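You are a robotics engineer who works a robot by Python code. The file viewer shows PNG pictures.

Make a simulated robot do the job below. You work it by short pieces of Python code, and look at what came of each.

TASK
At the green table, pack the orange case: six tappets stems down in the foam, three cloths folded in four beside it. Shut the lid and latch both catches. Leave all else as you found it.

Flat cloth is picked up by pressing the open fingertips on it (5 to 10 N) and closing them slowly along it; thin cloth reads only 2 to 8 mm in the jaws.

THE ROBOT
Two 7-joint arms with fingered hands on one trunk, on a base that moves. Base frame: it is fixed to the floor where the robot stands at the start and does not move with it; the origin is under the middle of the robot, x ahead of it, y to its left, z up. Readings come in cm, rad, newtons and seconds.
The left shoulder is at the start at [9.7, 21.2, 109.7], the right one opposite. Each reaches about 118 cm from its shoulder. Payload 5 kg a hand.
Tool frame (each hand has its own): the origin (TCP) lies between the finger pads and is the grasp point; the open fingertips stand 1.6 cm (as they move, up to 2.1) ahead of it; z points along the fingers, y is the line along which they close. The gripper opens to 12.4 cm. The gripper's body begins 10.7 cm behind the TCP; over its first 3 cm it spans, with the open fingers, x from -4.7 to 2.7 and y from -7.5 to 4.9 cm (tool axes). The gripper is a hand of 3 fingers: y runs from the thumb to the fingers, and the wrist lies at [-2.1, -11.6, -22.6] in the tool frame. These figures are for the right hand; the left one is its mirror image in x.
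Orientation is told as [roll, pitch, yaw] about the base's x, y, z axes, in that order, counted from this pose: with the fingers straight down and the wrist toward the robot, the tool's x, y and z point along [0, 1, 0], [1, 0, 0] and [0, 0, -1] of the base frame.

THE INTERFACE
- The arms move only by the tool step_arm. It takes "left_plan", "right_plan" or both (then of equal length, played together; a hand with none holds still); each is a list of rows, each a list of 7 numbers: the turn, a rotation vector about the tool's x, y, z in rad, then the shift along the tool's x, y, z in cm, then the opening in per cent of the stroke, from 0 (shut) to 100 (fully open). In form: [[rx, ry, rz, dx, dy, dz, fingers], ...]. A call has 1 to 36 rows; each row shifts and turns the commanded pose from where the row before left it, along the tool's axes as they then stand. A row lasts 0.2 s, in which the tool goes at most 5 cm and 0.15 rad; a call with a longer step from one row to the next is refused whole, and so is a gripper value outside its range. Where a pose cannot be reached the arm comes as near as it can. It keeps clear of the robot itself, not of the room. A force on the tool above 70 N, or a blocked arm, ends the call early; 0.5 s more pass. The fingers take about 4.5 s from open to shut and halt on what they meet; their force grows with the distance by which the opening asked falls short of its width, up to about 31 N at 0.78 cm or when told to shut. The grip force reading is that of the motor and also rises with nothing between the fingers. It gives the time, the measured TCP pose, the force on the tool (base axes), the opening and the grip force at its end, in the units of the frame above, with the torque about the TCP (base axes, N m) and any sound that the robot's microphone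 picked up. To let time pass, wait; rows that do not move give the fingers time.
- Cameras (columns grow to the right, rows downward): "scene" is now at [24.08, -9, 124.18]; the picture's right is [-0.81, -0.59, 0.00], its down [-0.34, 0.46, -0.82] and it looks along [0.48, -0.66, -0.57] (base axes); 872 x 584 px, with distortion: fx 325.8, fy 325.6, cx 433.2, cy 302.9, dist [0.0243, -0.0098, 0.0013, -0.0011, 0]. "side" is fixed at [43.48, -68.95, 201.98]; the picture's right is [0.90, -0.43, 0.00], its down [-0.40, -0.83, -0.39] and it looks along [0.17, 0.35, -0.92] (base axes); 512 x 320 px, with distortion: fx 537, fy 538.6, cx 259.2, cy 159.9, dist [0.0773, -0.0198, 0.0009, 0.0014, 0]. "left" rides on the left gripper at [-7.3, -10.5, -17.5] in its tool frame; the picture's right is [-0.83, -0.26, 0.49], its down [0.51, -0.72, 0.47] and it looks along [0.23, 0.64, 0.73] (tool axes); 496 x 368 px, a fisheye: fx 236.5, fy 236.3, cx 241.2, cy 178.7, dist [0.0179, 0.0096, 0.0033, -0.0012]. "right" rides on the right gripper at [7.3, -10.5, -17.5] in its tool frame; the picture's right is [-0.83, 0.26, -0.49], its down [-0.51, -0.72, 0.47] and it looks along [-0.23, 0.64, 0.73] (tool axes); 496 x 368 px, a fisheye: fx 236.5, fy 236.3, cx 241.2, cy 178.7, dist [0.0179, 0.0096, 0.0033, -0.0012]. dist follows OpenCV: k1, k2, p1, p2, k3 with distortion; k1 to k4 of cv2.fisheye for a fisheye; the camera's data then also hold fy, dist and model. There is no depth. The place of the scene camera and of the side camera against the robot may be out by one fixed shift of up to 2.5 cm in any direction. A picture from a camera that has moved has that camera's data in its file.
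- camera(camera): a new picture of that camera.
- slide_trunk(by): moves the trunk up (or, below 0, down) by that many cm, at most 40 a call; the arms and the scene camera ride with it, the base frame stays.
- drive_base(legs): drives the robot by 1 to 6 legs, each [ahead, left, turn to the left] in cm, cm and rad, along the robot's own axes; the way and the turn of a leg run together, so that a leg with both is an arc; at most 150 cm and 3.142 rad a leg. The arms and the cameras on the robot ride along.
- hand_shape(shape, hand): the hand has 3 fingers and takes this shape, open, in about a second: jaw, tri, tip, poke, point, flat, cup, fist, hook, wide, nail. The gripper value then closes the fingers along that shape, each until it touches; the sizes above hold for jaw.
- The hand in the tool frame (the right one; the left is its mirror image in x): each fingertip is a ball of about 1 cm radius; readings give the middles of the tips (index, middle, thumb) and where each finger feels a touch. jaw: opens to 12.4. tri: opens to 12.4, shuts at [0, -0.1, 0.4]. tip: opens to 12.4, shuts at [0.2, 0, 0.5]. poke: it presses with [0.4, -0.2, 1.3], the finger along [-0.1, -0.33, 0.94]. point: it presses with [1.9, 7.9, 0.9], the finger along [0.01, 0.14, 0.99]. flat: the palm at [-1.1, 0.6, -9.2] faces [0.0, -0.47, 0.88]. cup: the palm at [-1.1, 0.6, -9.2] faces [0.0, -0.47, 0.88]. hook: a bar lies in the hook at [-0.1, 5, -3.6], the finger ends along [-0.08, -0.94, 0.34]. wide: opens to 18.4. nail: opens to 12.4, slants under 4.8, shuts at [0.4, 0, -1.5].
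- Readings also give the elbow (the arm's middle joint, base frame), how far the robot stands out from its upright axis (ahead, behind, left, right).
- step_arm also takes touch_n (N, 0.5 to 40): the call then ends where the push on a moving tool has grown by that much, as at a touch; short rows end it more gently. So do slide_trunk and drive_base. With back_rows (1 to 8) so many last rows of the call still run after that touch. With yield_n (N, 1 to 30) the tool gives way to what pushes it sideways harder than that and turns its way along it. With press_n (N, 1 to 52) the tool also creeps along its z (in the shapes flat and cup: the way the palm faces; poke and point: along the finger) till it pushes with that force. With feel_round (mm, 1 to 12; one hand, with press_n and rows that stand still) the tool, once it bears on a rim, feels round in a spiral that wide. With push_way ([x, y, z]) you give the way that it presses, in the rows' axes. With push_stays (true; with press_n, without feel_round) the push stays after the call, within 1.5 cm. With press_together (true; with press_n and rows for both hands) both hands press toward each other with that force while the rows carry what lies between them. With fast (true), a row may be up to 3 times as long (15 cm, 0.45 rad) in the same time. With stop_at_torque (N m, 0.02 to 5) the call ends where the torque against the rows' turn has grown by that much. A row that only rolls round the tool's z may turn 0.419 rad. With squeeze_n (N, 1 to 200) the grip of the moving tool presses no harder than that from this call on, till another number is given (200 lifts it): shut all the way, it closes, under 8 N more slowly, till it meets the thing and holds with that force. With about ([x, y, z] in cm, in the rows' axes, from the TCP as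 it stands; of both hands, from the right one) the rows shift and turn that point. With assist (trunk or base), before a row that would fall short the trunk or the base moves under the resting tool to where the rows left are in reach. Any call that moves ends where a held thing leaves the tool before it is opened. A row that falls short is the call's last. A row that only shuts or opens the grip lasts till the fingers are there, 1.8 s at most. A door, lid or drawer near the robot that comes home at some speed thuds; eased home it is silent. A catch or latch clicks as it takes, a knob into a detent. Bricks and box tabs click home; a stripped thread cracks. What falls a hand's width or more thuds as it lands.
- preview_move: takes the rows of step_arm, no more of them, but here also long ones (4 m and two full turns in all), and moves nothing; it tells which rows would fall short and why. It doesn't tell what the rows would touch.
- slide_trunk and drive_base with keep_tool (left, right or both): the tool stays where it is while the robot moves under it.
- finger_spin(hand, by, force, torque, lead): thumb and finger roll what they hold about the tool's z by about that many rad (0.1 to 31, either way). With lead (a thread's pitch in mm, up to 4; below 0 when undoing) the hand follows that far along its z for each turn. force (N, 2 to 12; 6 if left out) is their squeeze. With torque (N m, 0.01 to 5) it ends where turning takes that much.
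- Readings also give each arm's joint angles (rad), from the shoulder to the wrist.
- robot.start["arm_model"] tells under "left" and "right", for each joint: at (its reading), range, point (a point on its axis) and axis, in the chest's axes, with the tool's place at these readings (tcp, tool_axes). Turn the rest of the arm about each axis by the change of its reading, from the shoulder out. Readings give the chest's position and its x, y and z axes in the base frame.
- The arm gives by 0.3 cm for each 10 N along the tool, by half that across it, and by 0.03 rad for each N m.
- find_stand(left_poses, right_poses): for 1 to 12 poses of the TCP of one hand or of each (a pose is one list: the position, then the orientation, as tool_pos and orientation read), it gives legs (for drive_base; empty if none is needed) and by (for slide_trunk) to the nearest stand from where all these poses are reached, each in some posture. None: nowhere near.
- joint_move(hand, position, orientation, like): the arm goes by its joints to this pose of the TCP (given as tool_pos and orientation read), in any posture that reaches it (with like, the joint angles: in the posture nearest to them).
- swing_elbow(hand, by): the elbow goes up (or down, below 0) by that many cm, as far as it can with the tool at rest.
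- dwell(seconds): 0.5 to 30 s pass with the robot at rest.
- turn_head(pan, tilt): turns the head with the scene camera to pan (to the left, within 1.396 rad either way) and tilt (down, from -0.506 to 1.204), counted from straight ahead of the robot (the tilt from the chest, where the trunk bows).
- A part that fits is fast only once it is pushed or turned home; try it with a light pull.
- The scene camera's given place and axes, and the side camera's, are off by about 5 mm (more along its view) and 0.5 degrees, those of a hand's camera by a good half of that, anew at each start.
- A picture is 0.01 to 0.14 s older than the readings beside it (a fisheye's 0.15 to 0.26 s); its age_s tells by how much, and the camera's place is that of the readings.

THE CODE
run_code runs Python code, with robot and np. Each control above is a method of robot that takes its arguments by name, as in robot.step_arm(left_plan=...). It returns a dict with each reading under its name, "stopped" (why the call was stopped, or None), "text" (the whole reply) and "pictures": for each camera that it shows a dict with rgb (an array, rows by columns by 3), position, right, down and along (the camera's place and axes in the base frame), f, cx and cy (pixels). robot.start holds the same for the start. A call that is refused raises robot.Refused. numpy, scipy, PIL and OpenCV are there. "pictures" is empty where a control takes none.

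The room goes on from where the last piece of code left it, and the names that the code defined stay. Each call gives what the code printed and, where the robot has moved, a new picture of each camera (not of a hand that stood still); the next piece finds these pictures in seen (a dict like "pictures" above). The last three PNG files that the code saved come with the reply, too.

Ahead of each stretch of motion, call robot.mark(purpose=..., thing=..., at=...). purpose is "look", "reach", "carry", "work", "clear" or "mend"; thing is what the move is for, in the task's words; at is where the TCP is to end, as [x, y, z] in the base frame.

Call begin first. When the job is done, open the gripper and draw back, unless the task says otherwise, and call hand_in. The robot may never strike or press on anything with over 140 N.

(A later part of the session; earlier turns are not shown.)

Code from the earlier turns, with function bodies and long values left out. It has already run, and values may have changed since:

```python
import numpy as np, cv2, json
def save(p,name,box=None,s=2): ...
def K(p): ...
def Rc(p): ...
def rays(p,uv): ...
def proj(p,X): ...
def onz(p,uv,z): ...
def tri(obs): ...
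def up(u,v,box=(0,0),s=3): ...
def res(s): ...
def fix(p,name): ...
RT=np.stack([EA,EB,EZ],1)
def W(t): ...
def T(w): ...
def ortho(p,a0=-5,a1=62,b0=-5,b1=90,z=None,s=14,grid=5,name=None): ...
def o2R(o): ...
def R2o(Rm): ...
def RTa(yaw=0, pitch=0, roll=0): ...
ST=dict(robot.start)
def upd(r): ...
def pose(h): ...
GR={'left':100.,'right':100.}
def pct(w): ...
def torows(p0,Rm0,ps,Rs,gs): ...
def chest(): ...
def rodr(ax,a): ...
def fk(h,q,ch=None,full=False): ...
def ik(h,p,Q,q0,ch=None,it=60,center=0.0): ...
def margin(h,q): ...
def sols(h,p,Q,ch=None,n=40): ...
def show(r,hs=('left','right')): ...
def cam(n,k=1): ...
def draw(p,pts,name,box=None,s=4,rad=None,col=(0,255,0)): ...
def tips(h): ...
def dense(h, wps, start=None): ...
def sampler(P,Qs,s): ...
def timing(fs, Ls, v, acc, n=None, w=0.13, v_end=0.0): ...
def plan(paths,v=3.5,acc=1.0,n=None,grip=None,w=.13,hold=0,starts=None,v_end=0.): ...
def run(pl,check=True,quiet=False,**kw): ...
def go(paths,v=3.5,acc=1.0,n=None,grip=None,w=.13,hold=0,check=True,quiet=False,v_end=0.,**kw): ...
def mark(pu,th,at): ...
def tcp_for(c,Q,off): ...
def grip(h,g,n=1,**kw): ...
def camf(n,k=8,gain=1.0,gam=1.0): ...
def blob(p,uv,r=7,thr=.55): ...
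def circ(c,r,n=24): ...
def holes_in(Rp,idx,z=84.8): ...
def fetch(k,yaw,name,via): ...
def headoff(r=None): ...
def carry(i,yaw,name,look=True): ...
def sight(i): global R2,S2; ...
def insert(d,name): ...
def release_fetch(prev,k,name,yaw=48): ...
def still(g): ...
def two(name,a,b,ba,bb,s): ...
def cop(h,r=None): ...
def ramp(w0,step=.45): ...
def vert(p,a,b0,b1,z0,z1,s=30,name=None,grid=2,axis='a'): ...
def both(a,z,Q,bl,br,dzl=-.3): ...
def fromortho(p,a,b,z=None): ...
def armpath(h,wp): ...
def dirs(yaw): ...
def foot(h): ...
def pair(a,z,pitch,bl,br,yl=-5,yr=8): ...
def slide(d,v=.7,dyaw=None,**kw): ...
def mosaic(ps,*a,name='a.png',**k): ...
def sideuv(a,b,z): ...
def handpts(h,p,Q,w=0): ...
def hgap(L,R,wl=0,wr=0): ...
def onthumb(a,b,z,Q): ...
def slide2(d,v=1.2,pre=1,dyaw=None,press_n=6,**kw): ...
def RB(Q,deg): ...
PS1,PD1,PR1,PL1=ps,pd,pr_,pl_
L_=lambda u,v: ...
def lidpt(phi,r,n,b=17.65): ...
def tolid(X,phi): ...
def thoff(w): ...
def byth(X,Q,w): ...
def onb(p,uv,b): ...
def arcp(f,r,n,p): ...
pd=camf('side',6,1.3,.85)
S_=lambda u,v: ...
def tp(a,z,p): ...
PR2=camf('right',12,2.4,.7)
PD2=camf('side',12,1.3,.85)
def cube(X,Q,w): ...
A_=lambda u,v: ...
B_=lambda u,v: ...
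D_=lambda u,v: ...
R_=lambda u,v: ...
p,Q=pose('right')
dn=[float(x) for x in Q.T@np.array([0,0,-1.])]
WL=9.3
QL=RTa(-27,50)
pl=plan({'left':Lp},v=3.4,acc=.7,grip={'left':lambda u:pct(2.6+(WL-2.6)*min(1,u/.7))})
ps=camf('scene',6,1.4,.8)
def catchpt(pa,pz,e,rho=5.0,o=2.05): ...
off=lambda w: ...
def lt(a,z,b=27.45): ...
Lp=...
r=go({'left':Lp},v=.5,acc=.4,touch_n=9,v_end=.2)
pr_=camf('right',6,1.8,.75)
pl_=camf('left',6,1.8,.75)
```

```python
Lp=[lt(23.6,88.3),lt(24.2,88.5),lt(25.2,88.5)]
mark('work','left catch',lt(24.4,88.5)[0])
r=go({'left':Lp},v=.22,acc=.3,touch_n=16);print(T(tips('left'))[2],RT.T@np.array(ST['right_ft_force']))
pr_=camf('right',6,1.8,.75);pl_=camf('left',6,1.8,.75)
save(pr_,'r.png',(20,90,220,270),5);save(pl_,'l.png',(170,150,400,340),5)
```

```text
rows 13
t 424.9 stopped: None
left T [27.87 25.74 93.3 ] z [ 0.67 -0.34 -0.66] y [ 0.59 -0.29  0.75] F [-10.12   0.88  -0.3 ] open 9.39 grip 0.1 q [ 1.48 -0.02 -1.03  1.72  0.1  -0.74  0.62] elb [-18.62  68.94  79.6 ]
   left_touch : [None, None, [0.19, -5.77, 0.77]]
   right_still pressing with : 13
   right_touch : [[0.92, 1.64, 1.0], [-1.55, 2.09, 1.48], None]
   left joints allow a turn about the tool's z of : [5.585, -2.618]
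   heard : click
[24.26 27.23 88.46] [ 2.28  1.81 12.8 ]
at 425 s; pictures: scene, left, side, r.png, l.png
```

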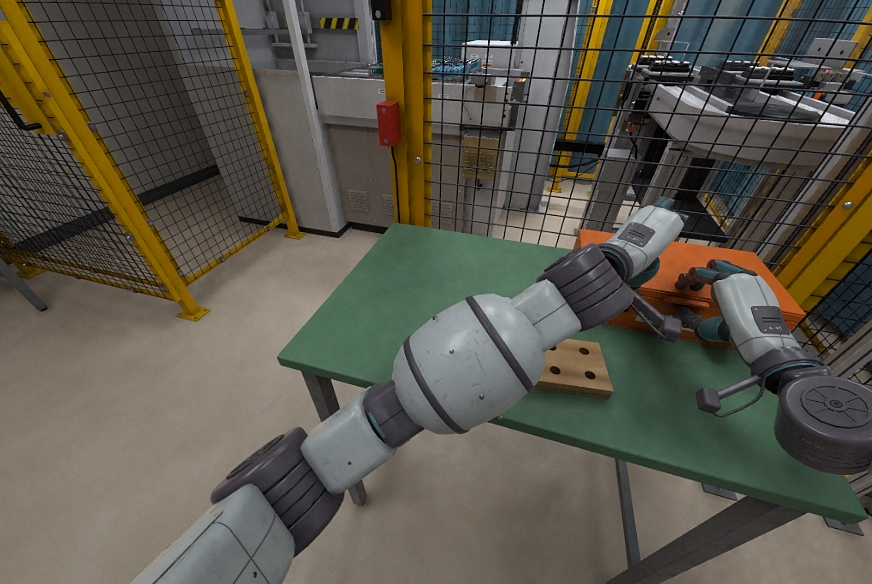

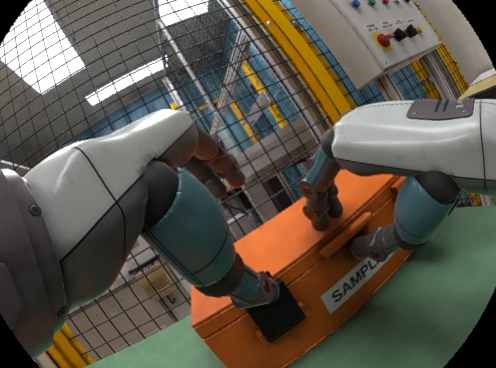

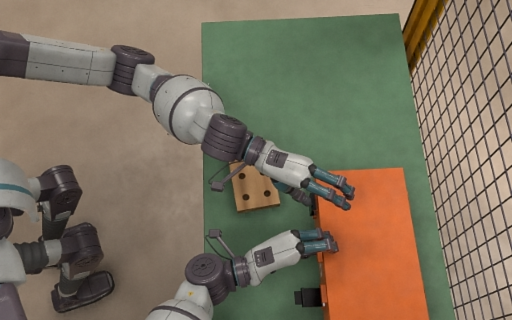

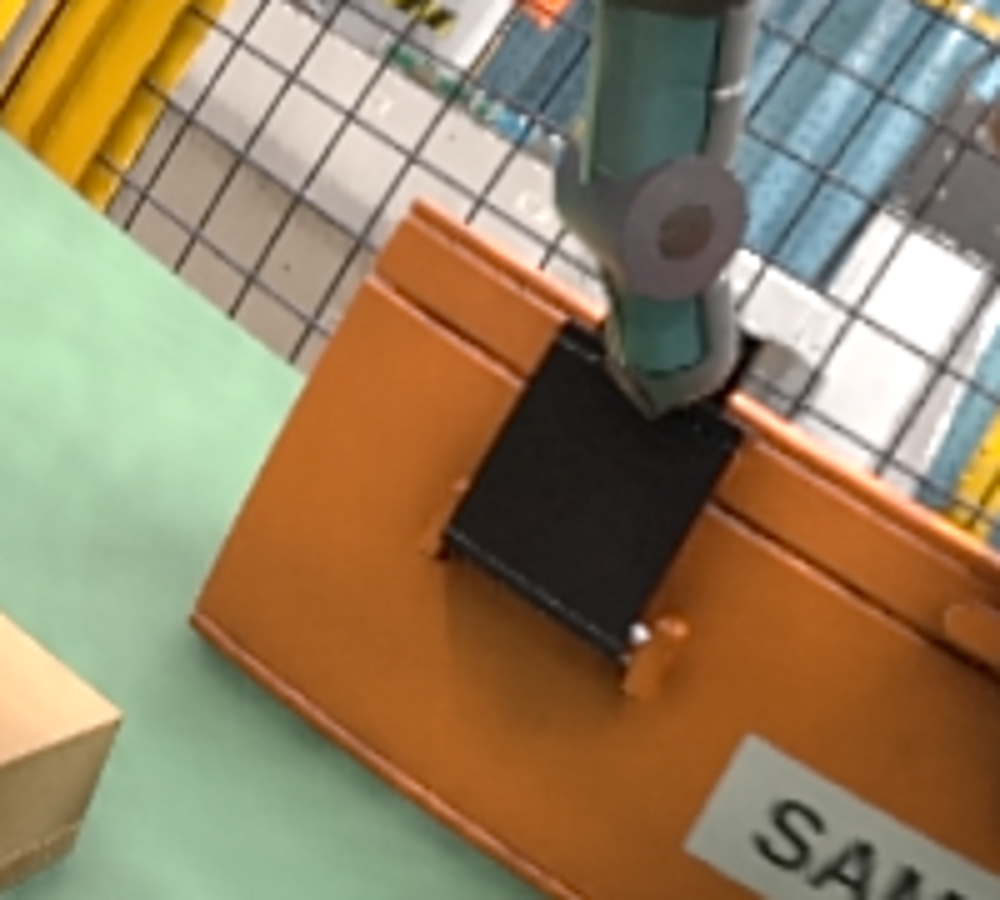

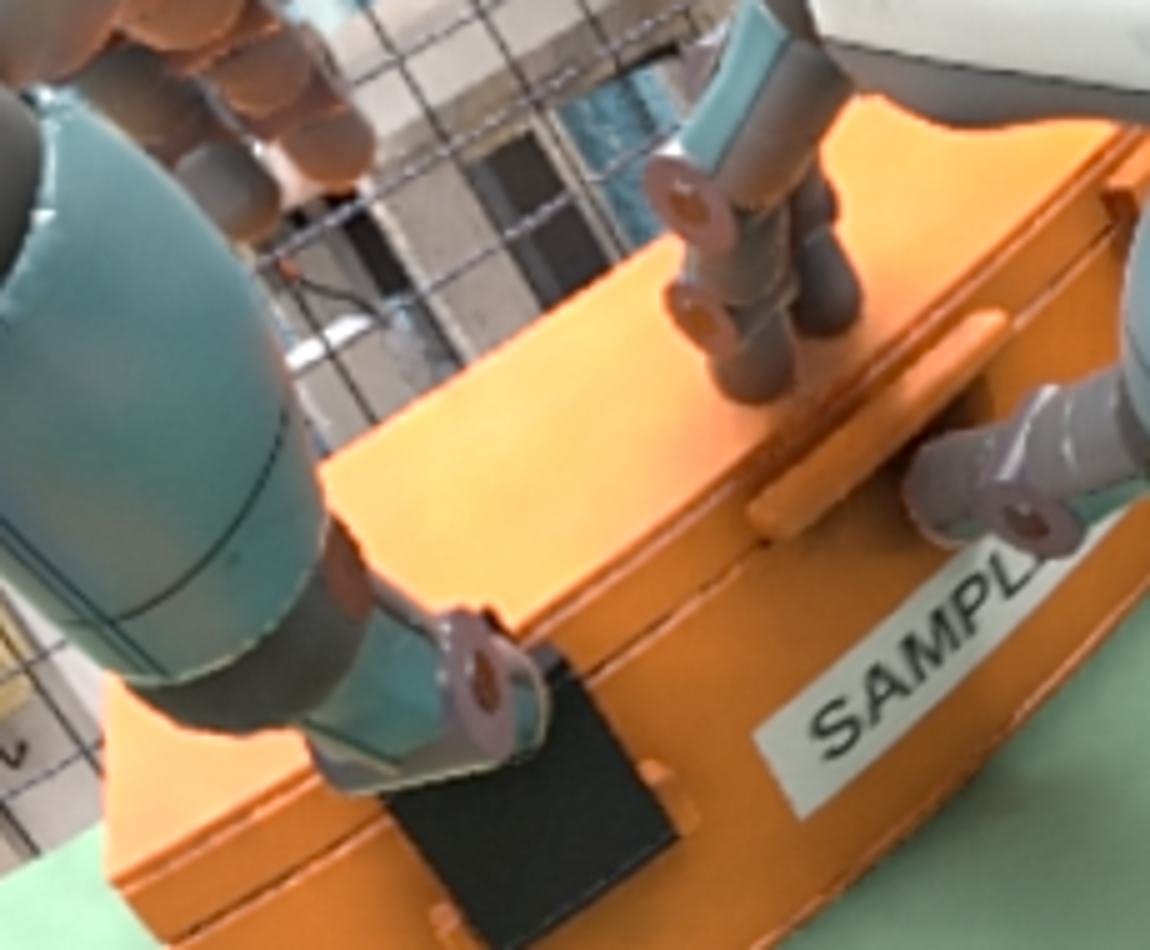

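```python
pR,QR0=pose('right');pL,QL0=pose('left')
WR=9.3;QR=RTa(10,50)
def rt(a,z,b=7.6): return (tcp_for([a,b,z],QR,[-0.05,-1.15-WR/2,.35]),QR)
Rp=[(T(pR)+[-1.2,-.1,.7],QR0),(T(pR)+[-4,-2,1.6],RTa(10,53)),rt(17.6,85.0,10.5),rt(18.0,83.2)]
Lp=[(T(pL)+[-1.5,.4,.4],QL0),([27.5,25.5,96],RTa(-27,36)),([32,24.5,95],RTa(-27,14)),([34,24,91.0],RTa(-27,3))]
armpath('right',Rp+[rt(24.1,88.5)]);armpath('left',Lp)
print([hgap(a,b,5,8)[0] for a,b in zip(Lp,Rp)])
for w in Lp: P,rr=handpts('left',*w,7);print(P[56])
pl=plan({'left':Lp,'right':Rp},v=1.8,acc=.5,n=14,grip={'right':lambda u:pct(2.9) if u<.1 else pct(WR),'left':lambda u:pct(9.3) if u<.06 else pct(4.5)})
print(len(pl['left_plan']),robot.preview_move(**pl)['text'])
```

```text
[25.11 17.35 88.44] [ 1.11  1.63 -1.01  2.31 -0.64 -1.06  2.08] 0.0 elb [-18.47 -24.33 110.41] wrist [ 0.7  10.88 91.54]
[22.31 15.45 89.34] [ 1.1   1.74 -1.03  2.38 -0.6  -1.05  2.13] 0.0 elb [-20.78 -25.01 114.87] wrist [-1.92  9.01 93.66]
[21.   11.15 89.67] [ 1.1   1.87 -1.07  2.38 -0.62 -0.98  2.25] 0.0 elb [-23.93 -25.15 120.39] wrist [-2.98  4.76 95.29]
[21.4   8.25 87.87] [ 1.09  1.89 -1.13  2.33 -0.71 -0.96  2.36] 0.0 elb [-24.43 -25.16 120.98] wrist [-2.58  1.85 93.49]
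[27.5   8.25 93.17] [ 1.12  1.87 -0.97  2.24 -0.54 -0.8   2.26] 0.001 elb [-24.03 -25.13 120.61] wrist [ 3.51  1.85 98.78]
[26.37 26.14 93.7 ] [ 1.47 -0.   -1.03  1.77  0.1  -0.77  0.63] 0.001 elb [-19.31  69.65  79.24] wrist [ 5.35 39.13 99.82]
[27.5 25.5 96. ] [ 1.66 -0.04 -1.05  1.69  0.36 -0.99  0.59] 0.001 elb [-14.15  69.77  86.7 ] wrist [  8.3   37.68 107.43]
[32.  24.5 95. ] [ 1.89 -0.18 -1.07  1.33  0.72 -1.19  0.45] 0.0 elb [-8.88 64.77 97.13] wrist [ 18.1   33.98 114.08]
[34. 24. 91.] [ 1.94 -0.28 -1.09  1.07  0.84 -1.25  0.34] 0.001 elb [-7.82 60.09 99.88] wrist [ 23.6   31.69 112.91]
[np.float64(3.81), np.float64(6.68), np.float64(12.24), np.float64(14.93)]
[ 22.27  30.59 103.17]
[ 25.41  28.92 106.49]
[ 33.63  26.03 106.01]
[ 37.49  24.58 101.66]
14 every row is in reach
left fingertips at the last pose, as now bent (base frame): [[81.6, -49.5, 90.9], [83.5, -48.0, 90.9], [74.6, -40.1, 90.3]]
right fingertips at the last pose, as now bent (base frame): [[62.7, -53.8, 88.6], [62.2, -56.2, 88.6], [59.3, -53.9, 85.0]]
at 425 s; pictures: scene, side
```

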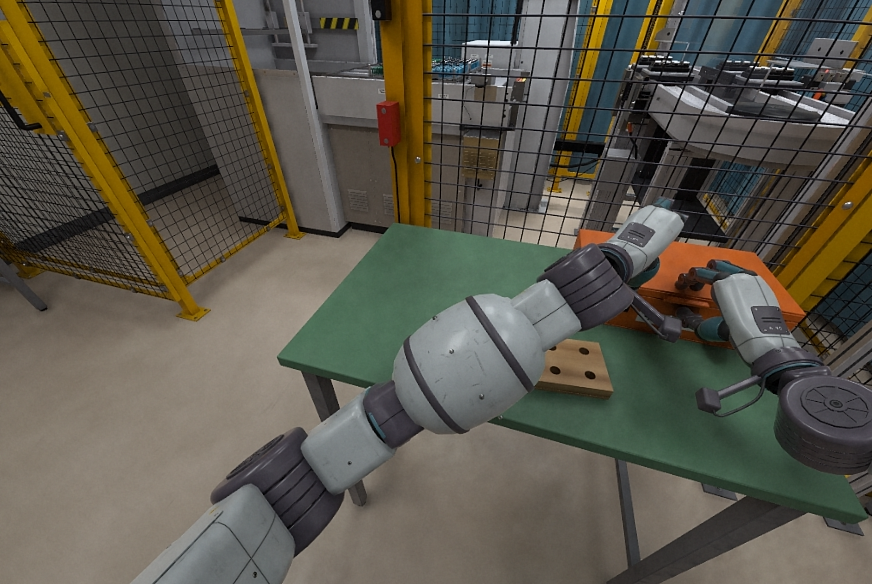

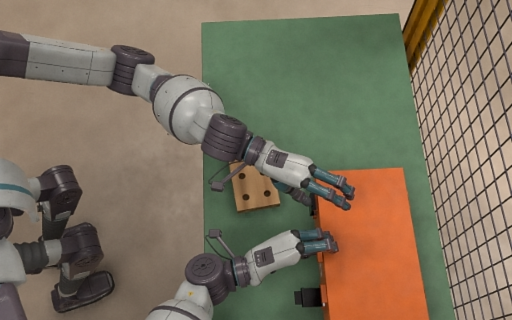

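```python
mark('reach','right catch',Rp[-1][0])
r=run(pl)
mark('work','lid: hold it down',[34,24,89.6])
r=go({'left':[([34,24,90.0],RTa(-27,1))]},v=.8,acc=.5,touch_n=4,quiet=True)
r=robot.step_arm(left_plan=[still(GR['left'])]*3,press_n=13,push_stays=True);show(r)
print(T(tips('right'))[2],ST['right_fingertips'])
pr_=camf('right',6,1.8,.75);pl_=camf('left',6,1.5,.8)
save(pr_,'r.png',(20,90,360,368),3.5)
```

```text
rows 14
t 429.0 stopped: None
left T [34.34 23.99 91.01] z [ 0.06 -0.03 -1.  ] y [ 0.89 -0.46  0.07] F [ 0.18  0.08 -0.2 ] open 4.51 grip 0.1 q [ 2.19 -0.21 -1.49  1.08  1.21 -0.99  0.49] elb [ -6.92  63.73 109.69]
right T [21.46  8.22 87.13] z [ 0.75  0.13 -0.65] y [0.64 0.11 0.76] F [-0.31  0.74 -0.6 ] open 9.18 grip 0.0 q [ 1.09  1.89 -1.13  2.33 -0.71 -0.96  2.35] elb [-24.03 -25.29 120.6 ]
   left joints allow a turn about the tool's z of : [0.873, -0.873]
   right joints allow a turn about the tool's z of : [1.571, -2.618]
t 430.7 stopped: None
left T [33.97 23.96 89.99] z [ 0.01 -0.   -1.  ] y [ 0.89 -0.45  0.01] F [ 0.29  0.34 12.9 ] open 4.56 grip 0.0 q [ 2.19 -0.23 -1.49  1.03  1.25 -1.04  0.46] elb [ -6.8   62.37 109.4 ]
right T [21.32  8.25 87.23] z [ 0.75  0.13 -0.65] y [0.64 0.11 0.76] F [-0.58  0.62 -0.8 ] open 9.18 grip 0.1 q [ 1.09  1.89 -1.13  2.33 -0.71 -0.96  2.35] elb [-24.03 -25.29 120.6 ]
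   left_mean force : [0.22, 0.23, 8.31]
   left_still pressing with : 13
   left_touch : [[-1.45, 3.36, 1.63], None, [-0.5, -3.69, 1.64]]
   right_mean force : [-0.14, 0.86, -0.63]
   left joints allow a turn about the tool's z of : [0.873, -0.873]
[17.89  7.62 82.69] [[0.89, 5.56, 0.47], [-1.5, 5.57, 0.5], [-0.04, -5.72, 0.31]]
at 431 s; pictures: scene, right, left, side, r.png
```

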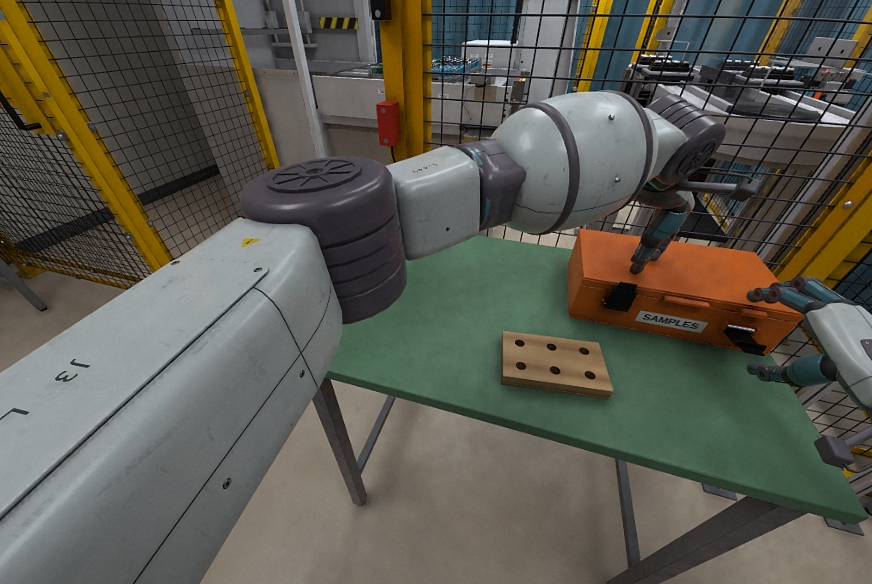

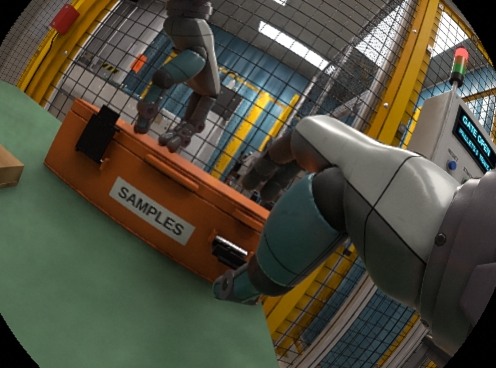

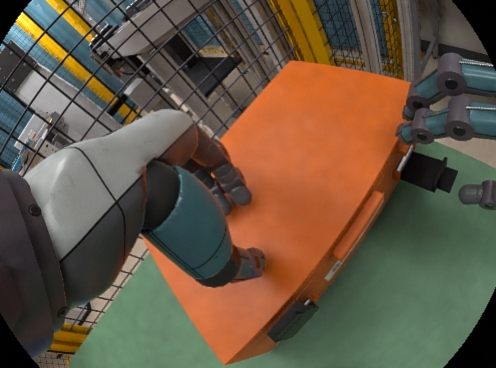

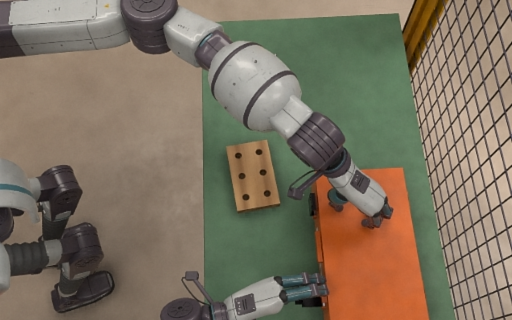

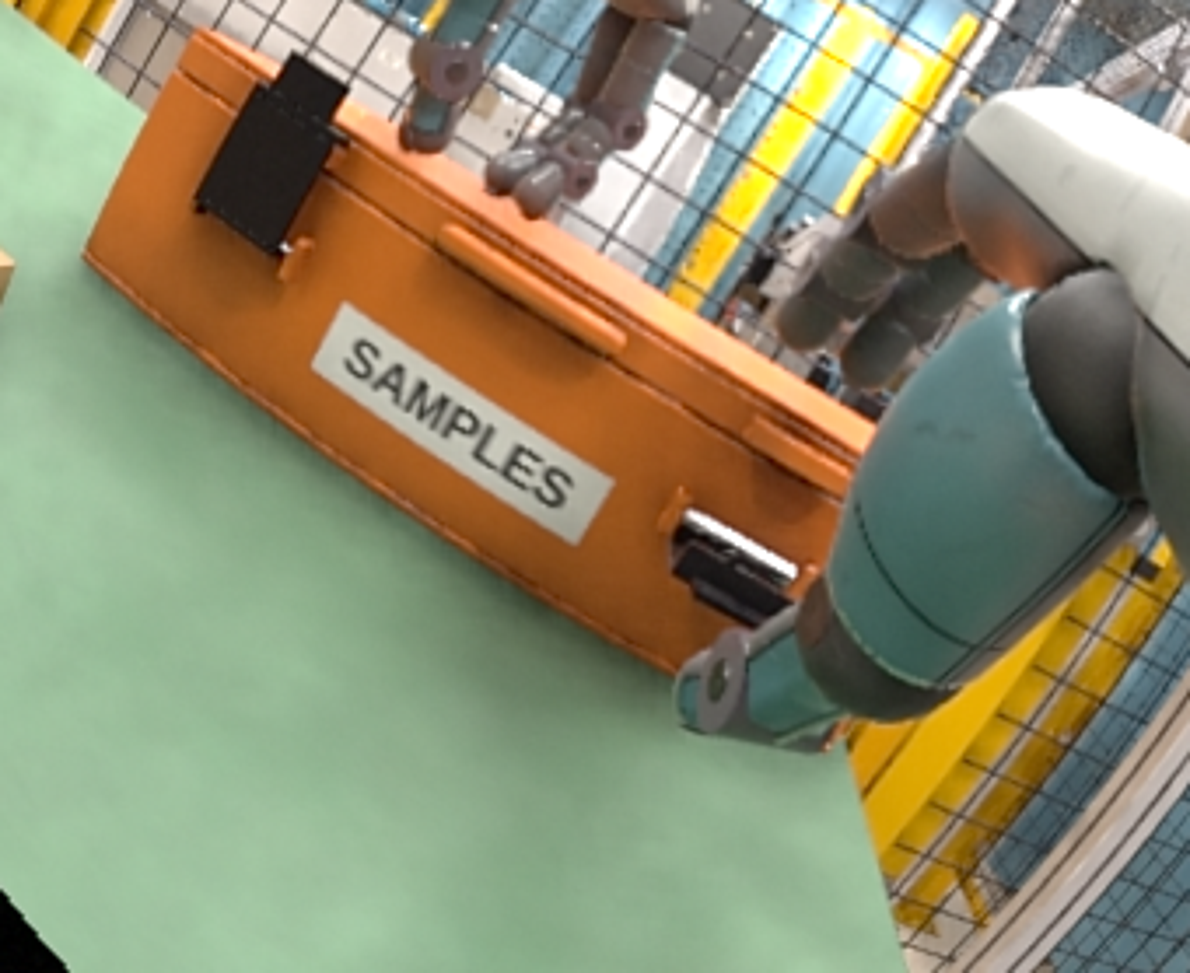

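```python
Rp=[rt(19.1,82.25),rt(20.4,82.25)]+[rt(*catchpt(26.0,83.75,e,rho)) for e,rho in [(18,5.1),(32,5.1),(48,5.0),(62,4.9),(72,4.8)]]
mark('work','right catch',rt(24.2,88.5)[0])
r=go({'right':Rp},v=.5,acc=.4,touch_n=9,v_end=.25);print(T(tips('right'))[2])
if not r['stopped']:
    r=go({'right':[rt(23.4,88.3),rt(24.0,88.5),rt(25.0,88.5)]},v=.22,acc=.3,touch_n=15);print(T(tips('right'))[2],RT.T@np.array(ST['left_ft_force']))
pr_=camf('right',6,1.8,.75);pl_=camf('left',6,1.5,.8)
save(pr_,'r.png',(20,90,360,368),3.5);save(pl_,'l.png',(340,60,496,240),5)
```

```text
rows 18
t 435.7 stopped: None
right T [26.04  8.23 92.22] z [ 0.75  0.13 -0.64] y [0.64 0.11 0.76] F [-0.72  0.68 -0.4 ] open 9.05 grip 0.0 q [ 1.13  1.89 -1.01  2.27 -0.57 -0.84  2.28] elb [-24.16 -25.24 120.92]
   left_still pressing with : 13
   left_touch : [None, None, [-0.5, -3.77, 1.56]]
   right joints allow a turn about the tool's z of : [2.094, -0.873]
[22.65  7.62 87.64]
rows 13
t 438.8 stopped: None
right T [27.85  8.28 93.25] z [ 0.74  0.14 -0.66] y [0.65 0.11 0.75] F [-14.58  -0.11   0.1 ] open 9.33 grip 0.0 q [ 1.13  1.87 -0.95  2.23 -0.5  -0.77  2.23] elb [-23.75 -25.17 120.49]
   left_still pressing with : 13
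   left_touch : [None, None, [-0.46, -3.71, 1.6]]
   right_touch : [None, None, [-0.06, -5.66, 0.88]]
   right joints allow a turn about the tool's z of : [2.094, -0.698]
   heard : click
[23.99  7.64 88.41] [ 3.35 -0.77 12.1 ]
at 439 s; pictures: scene, right, side, r.png, l.png
```

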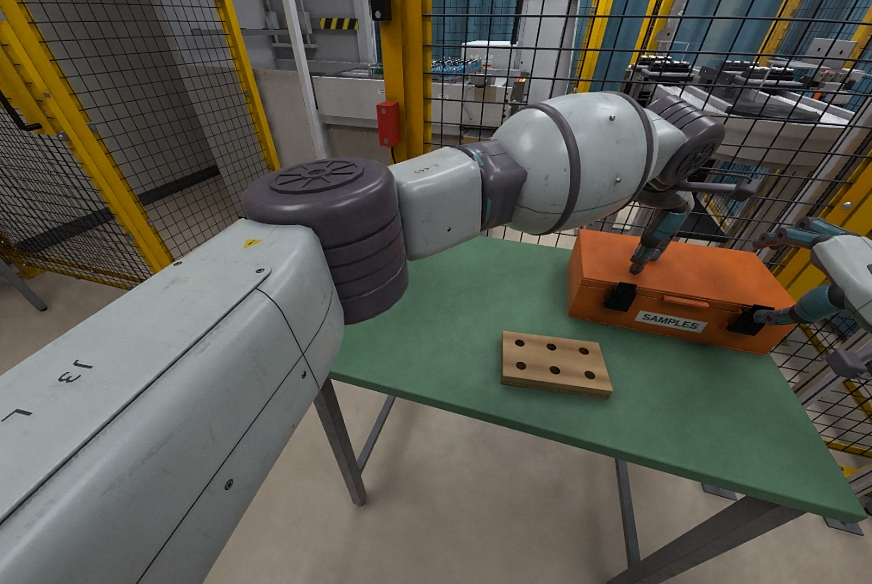

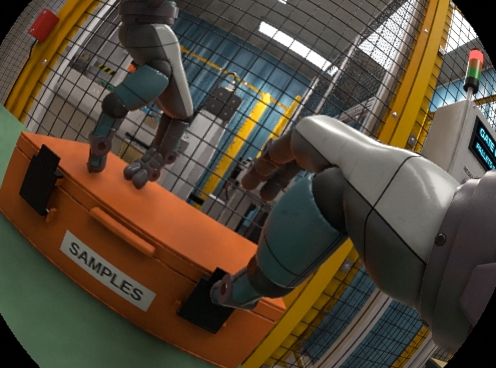

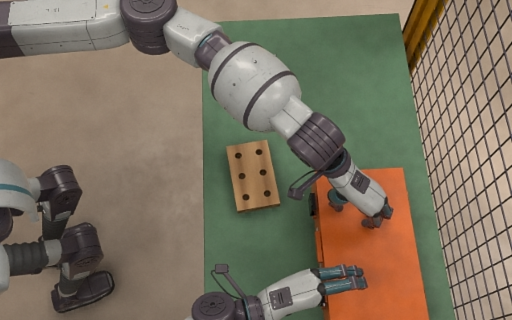

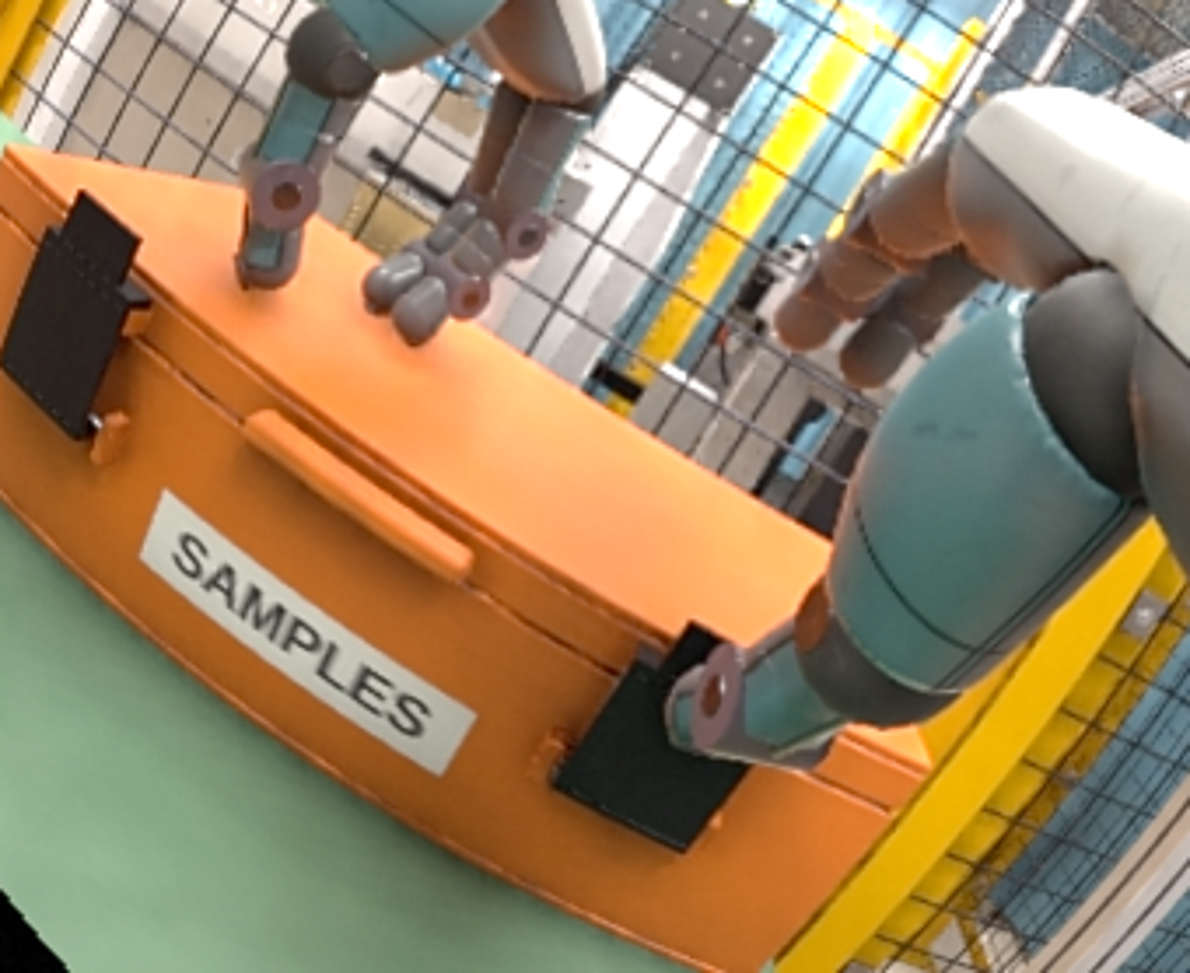

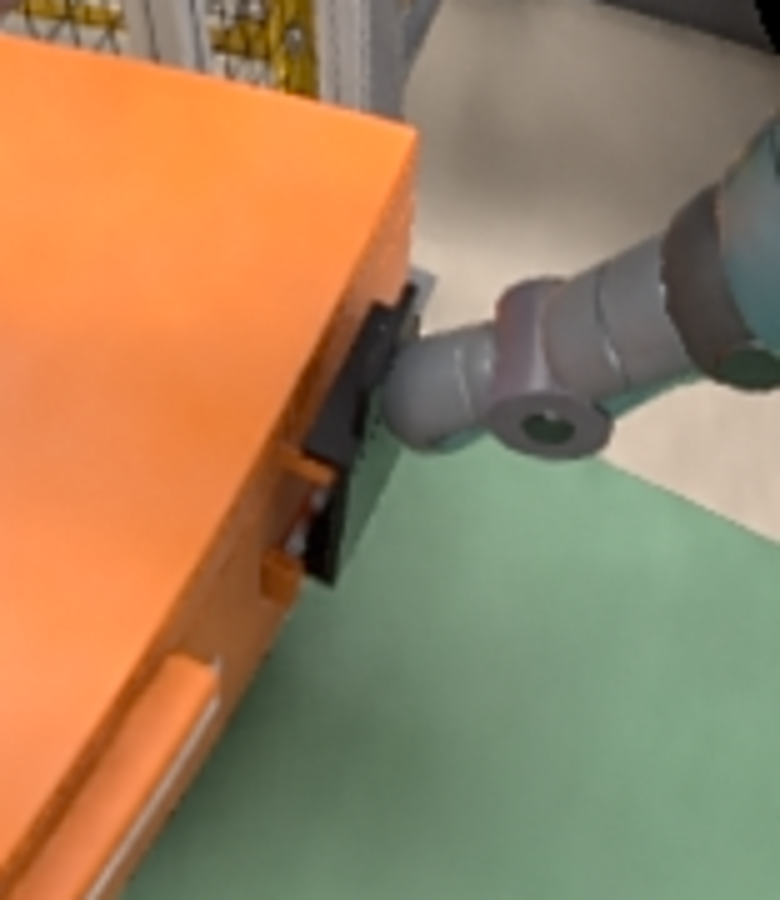

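```python
pR,QR0=pose('right');pL,QL0=pose('left')
Rp=[(T(pR)+[-3,0,.6],QR0),([19,8,97.5],RTa(11,44)),([13,8,101],RTa(13,36))]
Lp=[(T(pL)+[-.3,.2,4.5],QL0),([25,33,99.5],RTa(-27,8)),([14,46,102],RTa(-27,15))]
armpath('right',Rp);armpath('left',Lp)
mark('clear','case',Rp[-1][0])
r=go({'left':Lp,'right':Rp},v=3,acc=.7,grip={'left':lambda u:GR['left'] if u<.1 else pct(9.3),'right':pct(9.3)})
r=robot.dwell(seconds=1.0);upd(r);print(r['text'][-120:])
ps=camf('scene',8,1.3,.85);pd=camf('side',8,1.2,.9);pr_=camf('right',6,1.6,.8);pl_=camf('left',6,1.6,.8)
save(ps,'s.png',(480,210,830,410),4);two('h.png',pl_,pr_,(150,100,450,368),(20,100,320,368),2.6)
ortho(pd,-2,58,-4,88,z=80,s=14,name='o.png');
```

```text
[24.85  8.28 93.85] [ 1.14  1.93 -1.    2.3  -0.52 -0.8   2.28] 0.0 elb [-25.81 -25.11 122.86] wrist [  1.05   1.71 100.02]
[19.   8.  97.5] [ 1.16  2.13 -0.99  2.43 -0.42 -0.73  2.3 ] 0.0 elb [-31.52 -23.64 129.98] wrist [ -4.16   1.32 105.68]
[ 13   8 101] [ 1.19  2.35 -0.95  2.49 -0.28 -0.53  2.33] 0.061 elb [-38.76 -19.82 137.47] wrist [ -7.86   0.08 112.73]
[33.68 24.11 94.49] [ 2.23 -0.23 -1.45  1.02  1.28 -1.09  0.45] 0.0 elb [ -7.06  62.4  111.88] wrist [ 24.14  31.35 116.94]
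[25.  33.  99.5] [ 2.27  0.11 -1.44  1.56  1.18 -1.07  0.68] 0.0 elb [-11.27  78.03 113.58] wrist [ 12.95  41.53 120.22]
[ 14  46 102] [ 2.25  0.5  -1.39  2.    1.12 -1.03  0.77] 0.0 elb [-22.14  93.27 112.74] wrist [ -0.2   55.63 120.79]
PREVIEW [('right hand would fall short', 'row 16 (row 16: joint 4 at its end (1 is at the shoulder); short by 0.4 cm and 0.0 rad; the last pose is in reach with the trunk moved by 5.0 cm; with assist the robot looks for a place from which the rows are in reach)')]
Traceback (most recent call last):
  File "code144", line 6, in <module>
    r=go({'left':Lp,'right':Rp},v=3,acc=.7,grip={'left':lambda u:GR['left'] if u<.1 else pct(9.3),'right':pct(9.3)})
  File "code11", line 53, in go
    return run(plan(paths,v,acc,n,grip,w,hold,v_end=v_end),check,quiet,**kw)
  File "code11", line 45, in run
    if bad: print('PREVIEW',bad);raise Exception('short')
                                 ^^^^^^^^^^^^^^^^^^^^^^^^
Exception: short
at 439 s; pictures: scene, side
```

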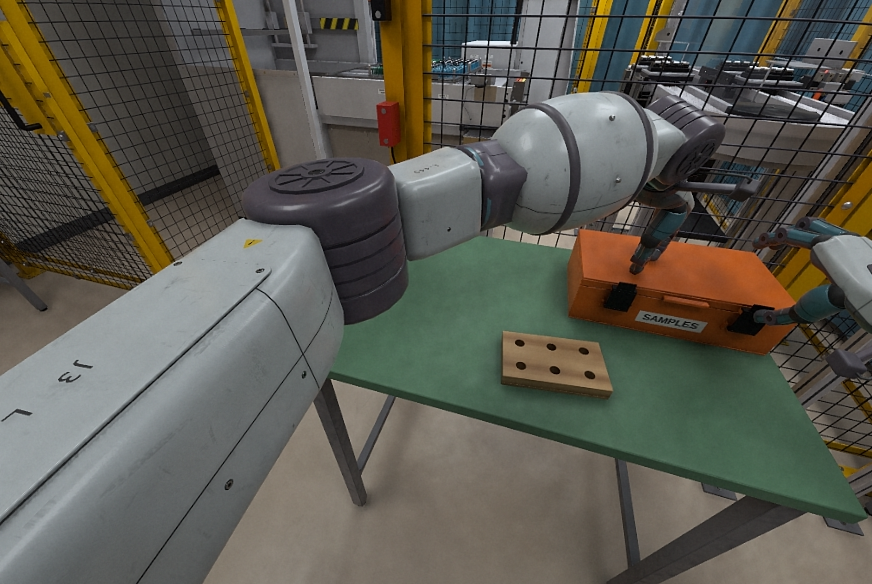

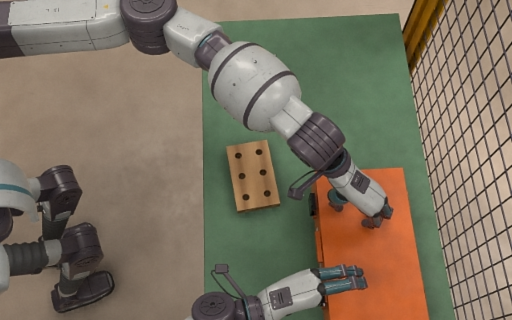

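```python
pR,QR0=pose('right');pL,QL0=pose('left')
print(T(pR),T(pL))
Rp=[(T(pR)+[-3,0,.6],QR0),([20,7,97],RTa(12,42)),([16,5,100],RTa(15,28))]
Lp=[(T(pL)+[-.3,.2,4.5],QL0),([25,33,99.5],RTa(-27,8)),([14,46,102],RTa(-27,15))]
mark('clear','case',Rp[-1][0])
r=go({'left':Lp,'right':Rp},v=3,acc=.7,grip={'left':lambda u:GR['left'] if u<.1 else pct(9.3),'right':pct(9.3)})
print(r['text'] if isinstance(r,dict) else r)
```

```text
[27.85  8.28 93.25] [33.98 23.91 89.99]
rows 16
t 443.3 stopped: None
left T [ 14.02  46.15 101.01] z [ 0.23 -0.12 -0.97] y [ 0.86 -0.44  0.26] F [-0.24 -0.21 -0.1 ] open 9.41 grip 0.1 q [ 2.26  0.51 -1.41  2.01  1.1  -1.01  0.79] elb [-22.29  93.63 112.89]
right T [16.45  5.03 99.75] z [ 0.47  0.12 -0.87] y [0.84 0.22 0.49] F [-0.42  0.48 -0.6 ] open 9.32 grip 0.0 q [ 1.09  2.36 -0.89  2.38 -0.26 -0.35  2.34] elb [-36.05 -18.57 139.11]
   left joints allow a turn about the tool's z of : [3.491, -2.269]
   right joints allow a turn about the tool's z of : [2.094, -2.967]
t: 443.3
left_tool_pos: [68.38, -16.38, 101.01]
left_orientation: [-0.003, -0.265, -0.866]
left_ft_force: [-0.3, -0.1, -0.1]
left_torque: [-0.01, -0.04, 0.0]
left_opening: 9.41
left_grasp_force: 0.1
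left_shape: jaw
left_fingertips: [[-0.95, 5.58, 0.57], [1.56, 5.61, 0.51], [0.02, -5.8, 0.37]]
left_joint angles: [2.257, 0.51, -1.414, 2.012, 1.101, -1.007, 0.789]
left_elbow: [53.1, 41.41, 112.89]
right_tool_pos: [54.82, -55.28, 99.75]
right_orientation: [-0.009, -0.511, -0.135]
right_ft_force: [-0.2, 0.6, -0.6]
right_torque: [-0.05, -0.13, -0.13]
right_opening: 9.32
right_grasp_force: 0.0
right_shape: jaw
right_fingertips: [[0.89, 5.56, 0.47], [-1.5, 5.57, 0.5], [0.02, -5.74, 0.49]]
right_joint angles: [1.091, 2.358, -0.887, 2.377, -0.255, -0.346, 2.342]
right_elbow: [-2.72, -56.89, 139.11]
left joints allow a turn about the tool's z of: [3.491, -2.269]
right joints allow a turn about the tool's z of: [2.094, -2.967]
trunk travel left (down, up): [-28.5, 27.9]
robot x, y, heading: [0.17, -0.06, 0.001]
stands out: [75.0, 30.0, 49.0, 68.0]
chest position: [8.07, 0.01, 110.77]
chest axes: [[0.8123, 0.0001, -0.5832], [-0.0002, 1.0, 0.0], [0.5832, 0.0001, 0.8123]]
head pan, tilt: [-0.101, 0.702]
at 443 s; pictures: scene, right, left, side
```

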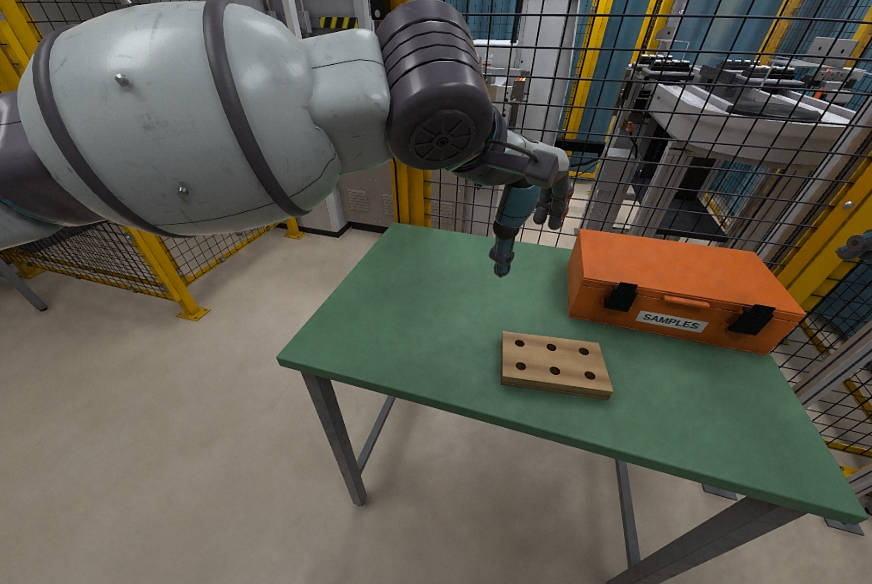

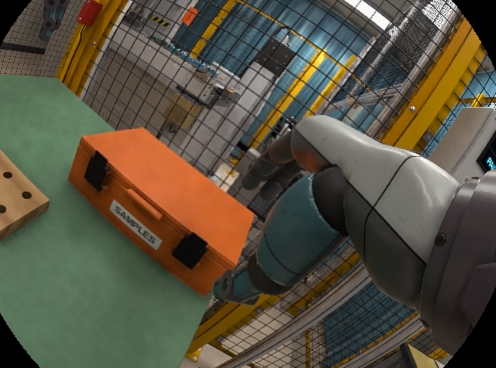

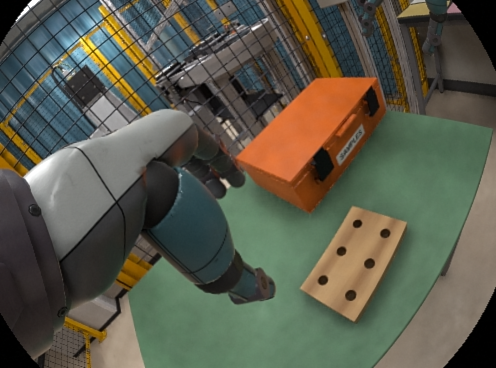

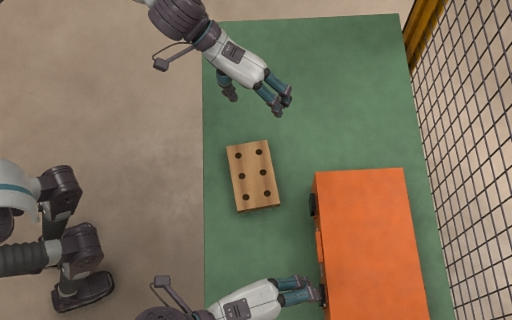

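```python
from PIL import Image
import cv2
ims=[robot.camera(camera='scene')['pictures']['scene']['rgb'].astype(float) for _ in range(6)]
m=np.mean(ims,0)
c=m[215:370,550:820]
c=(255*np.clip(c/255*1.3,0,1)**0.75).astype(np.uint8)
Image.fromarray(cv2.resize(c,None,fx=4,fy=4,interpolation=cv2.INTER_CUBIC)).save('fin_scene.png')
ims=[robot.camera(camera='left')['pictures']['left']['rgb'].astype(float) for _ in range(6)]
m=np.mean(ims,0)
c=m[65:220,225:400]
c=(255*np.clip(c/255*1.3,0,1)**0.75).astype(np.uint8)
Image.fromarray(cv2.resize(c,None,fx=5,fy=5,interpolation=cv2.INTER_CUBIC)).save('fin_left.png')
ims=[robot.camera(camera='right')['pictures']['right']['rgb'].astype(float) for _ in range(6)]
m=np.mean(ims,0)
c=m[115:305,55:265]
c=(255*np.clip(c/255*1.3,0,1)**0.75).astype(np.uint8)
Image.fromarray(cv2.resize(c,None,fx=4.5,fy=4.5,interpolation=cv2.INTER_CUBIC)).save('fin_right.png')
```

```text
at 443 s; pictures: fin_scene.png, fin_left.png, fin_right.png
```

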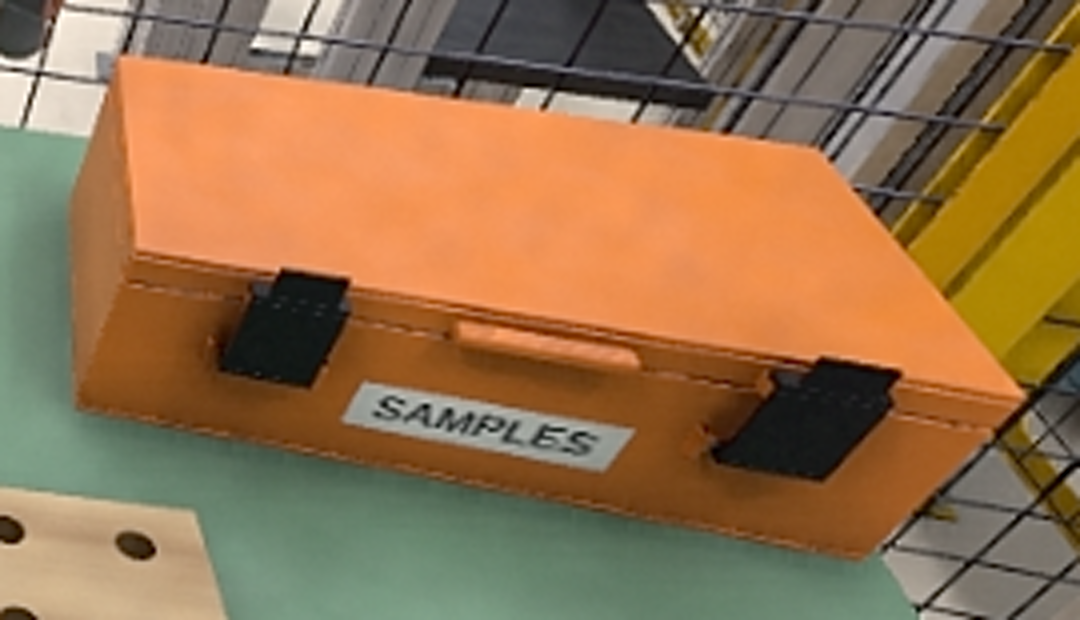

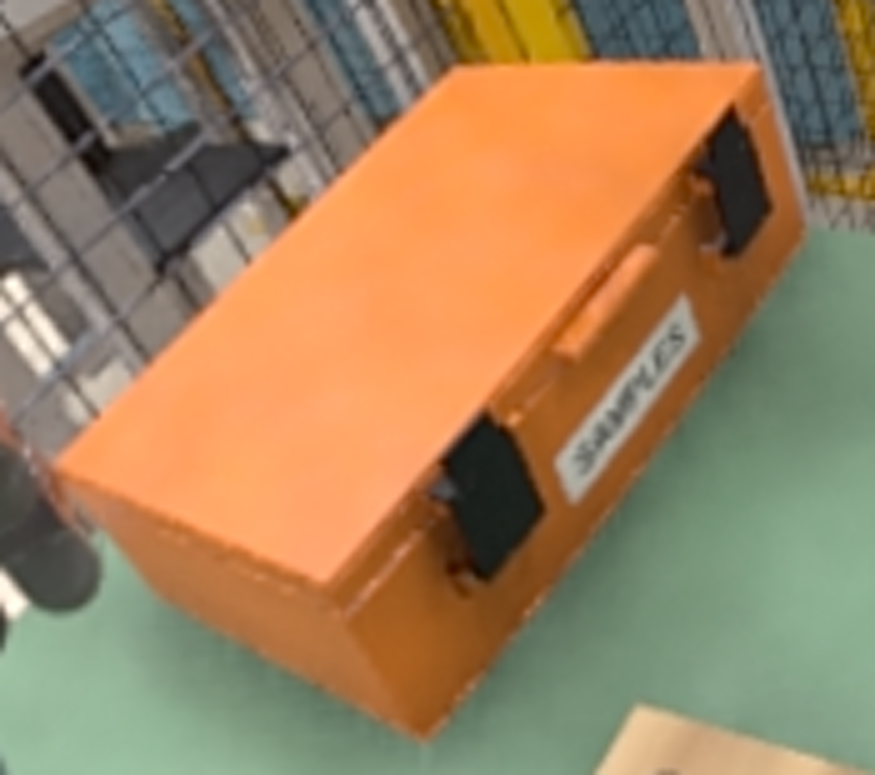

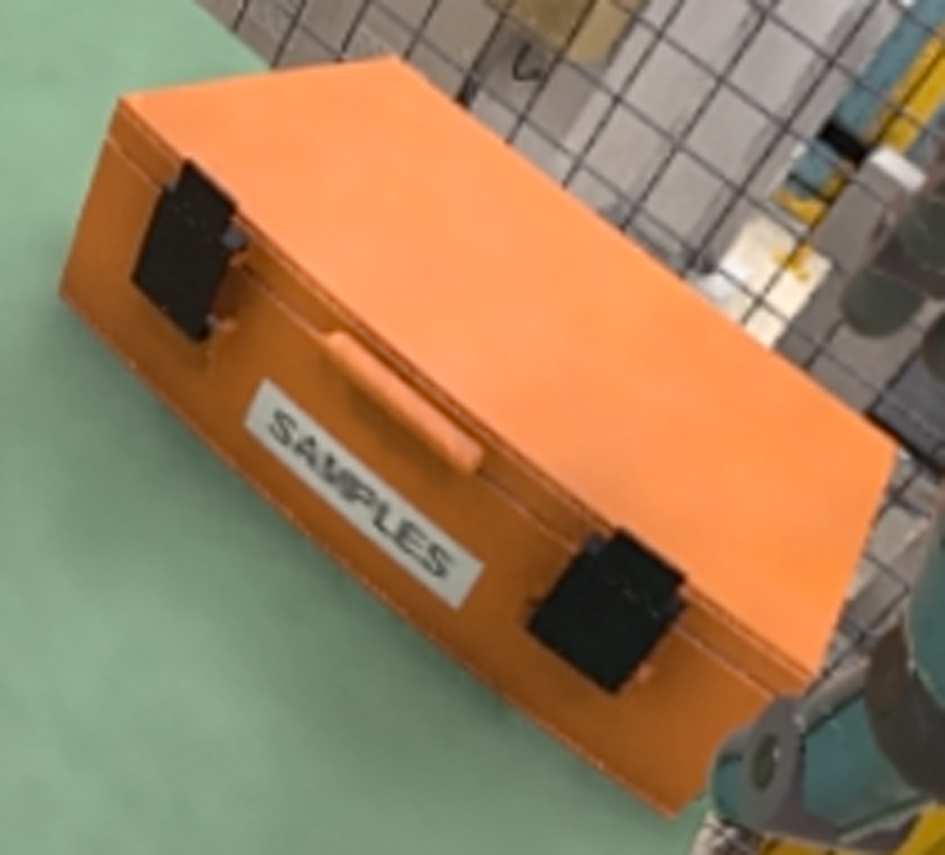

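Request:
hand_in()

```text
Handed in.
```

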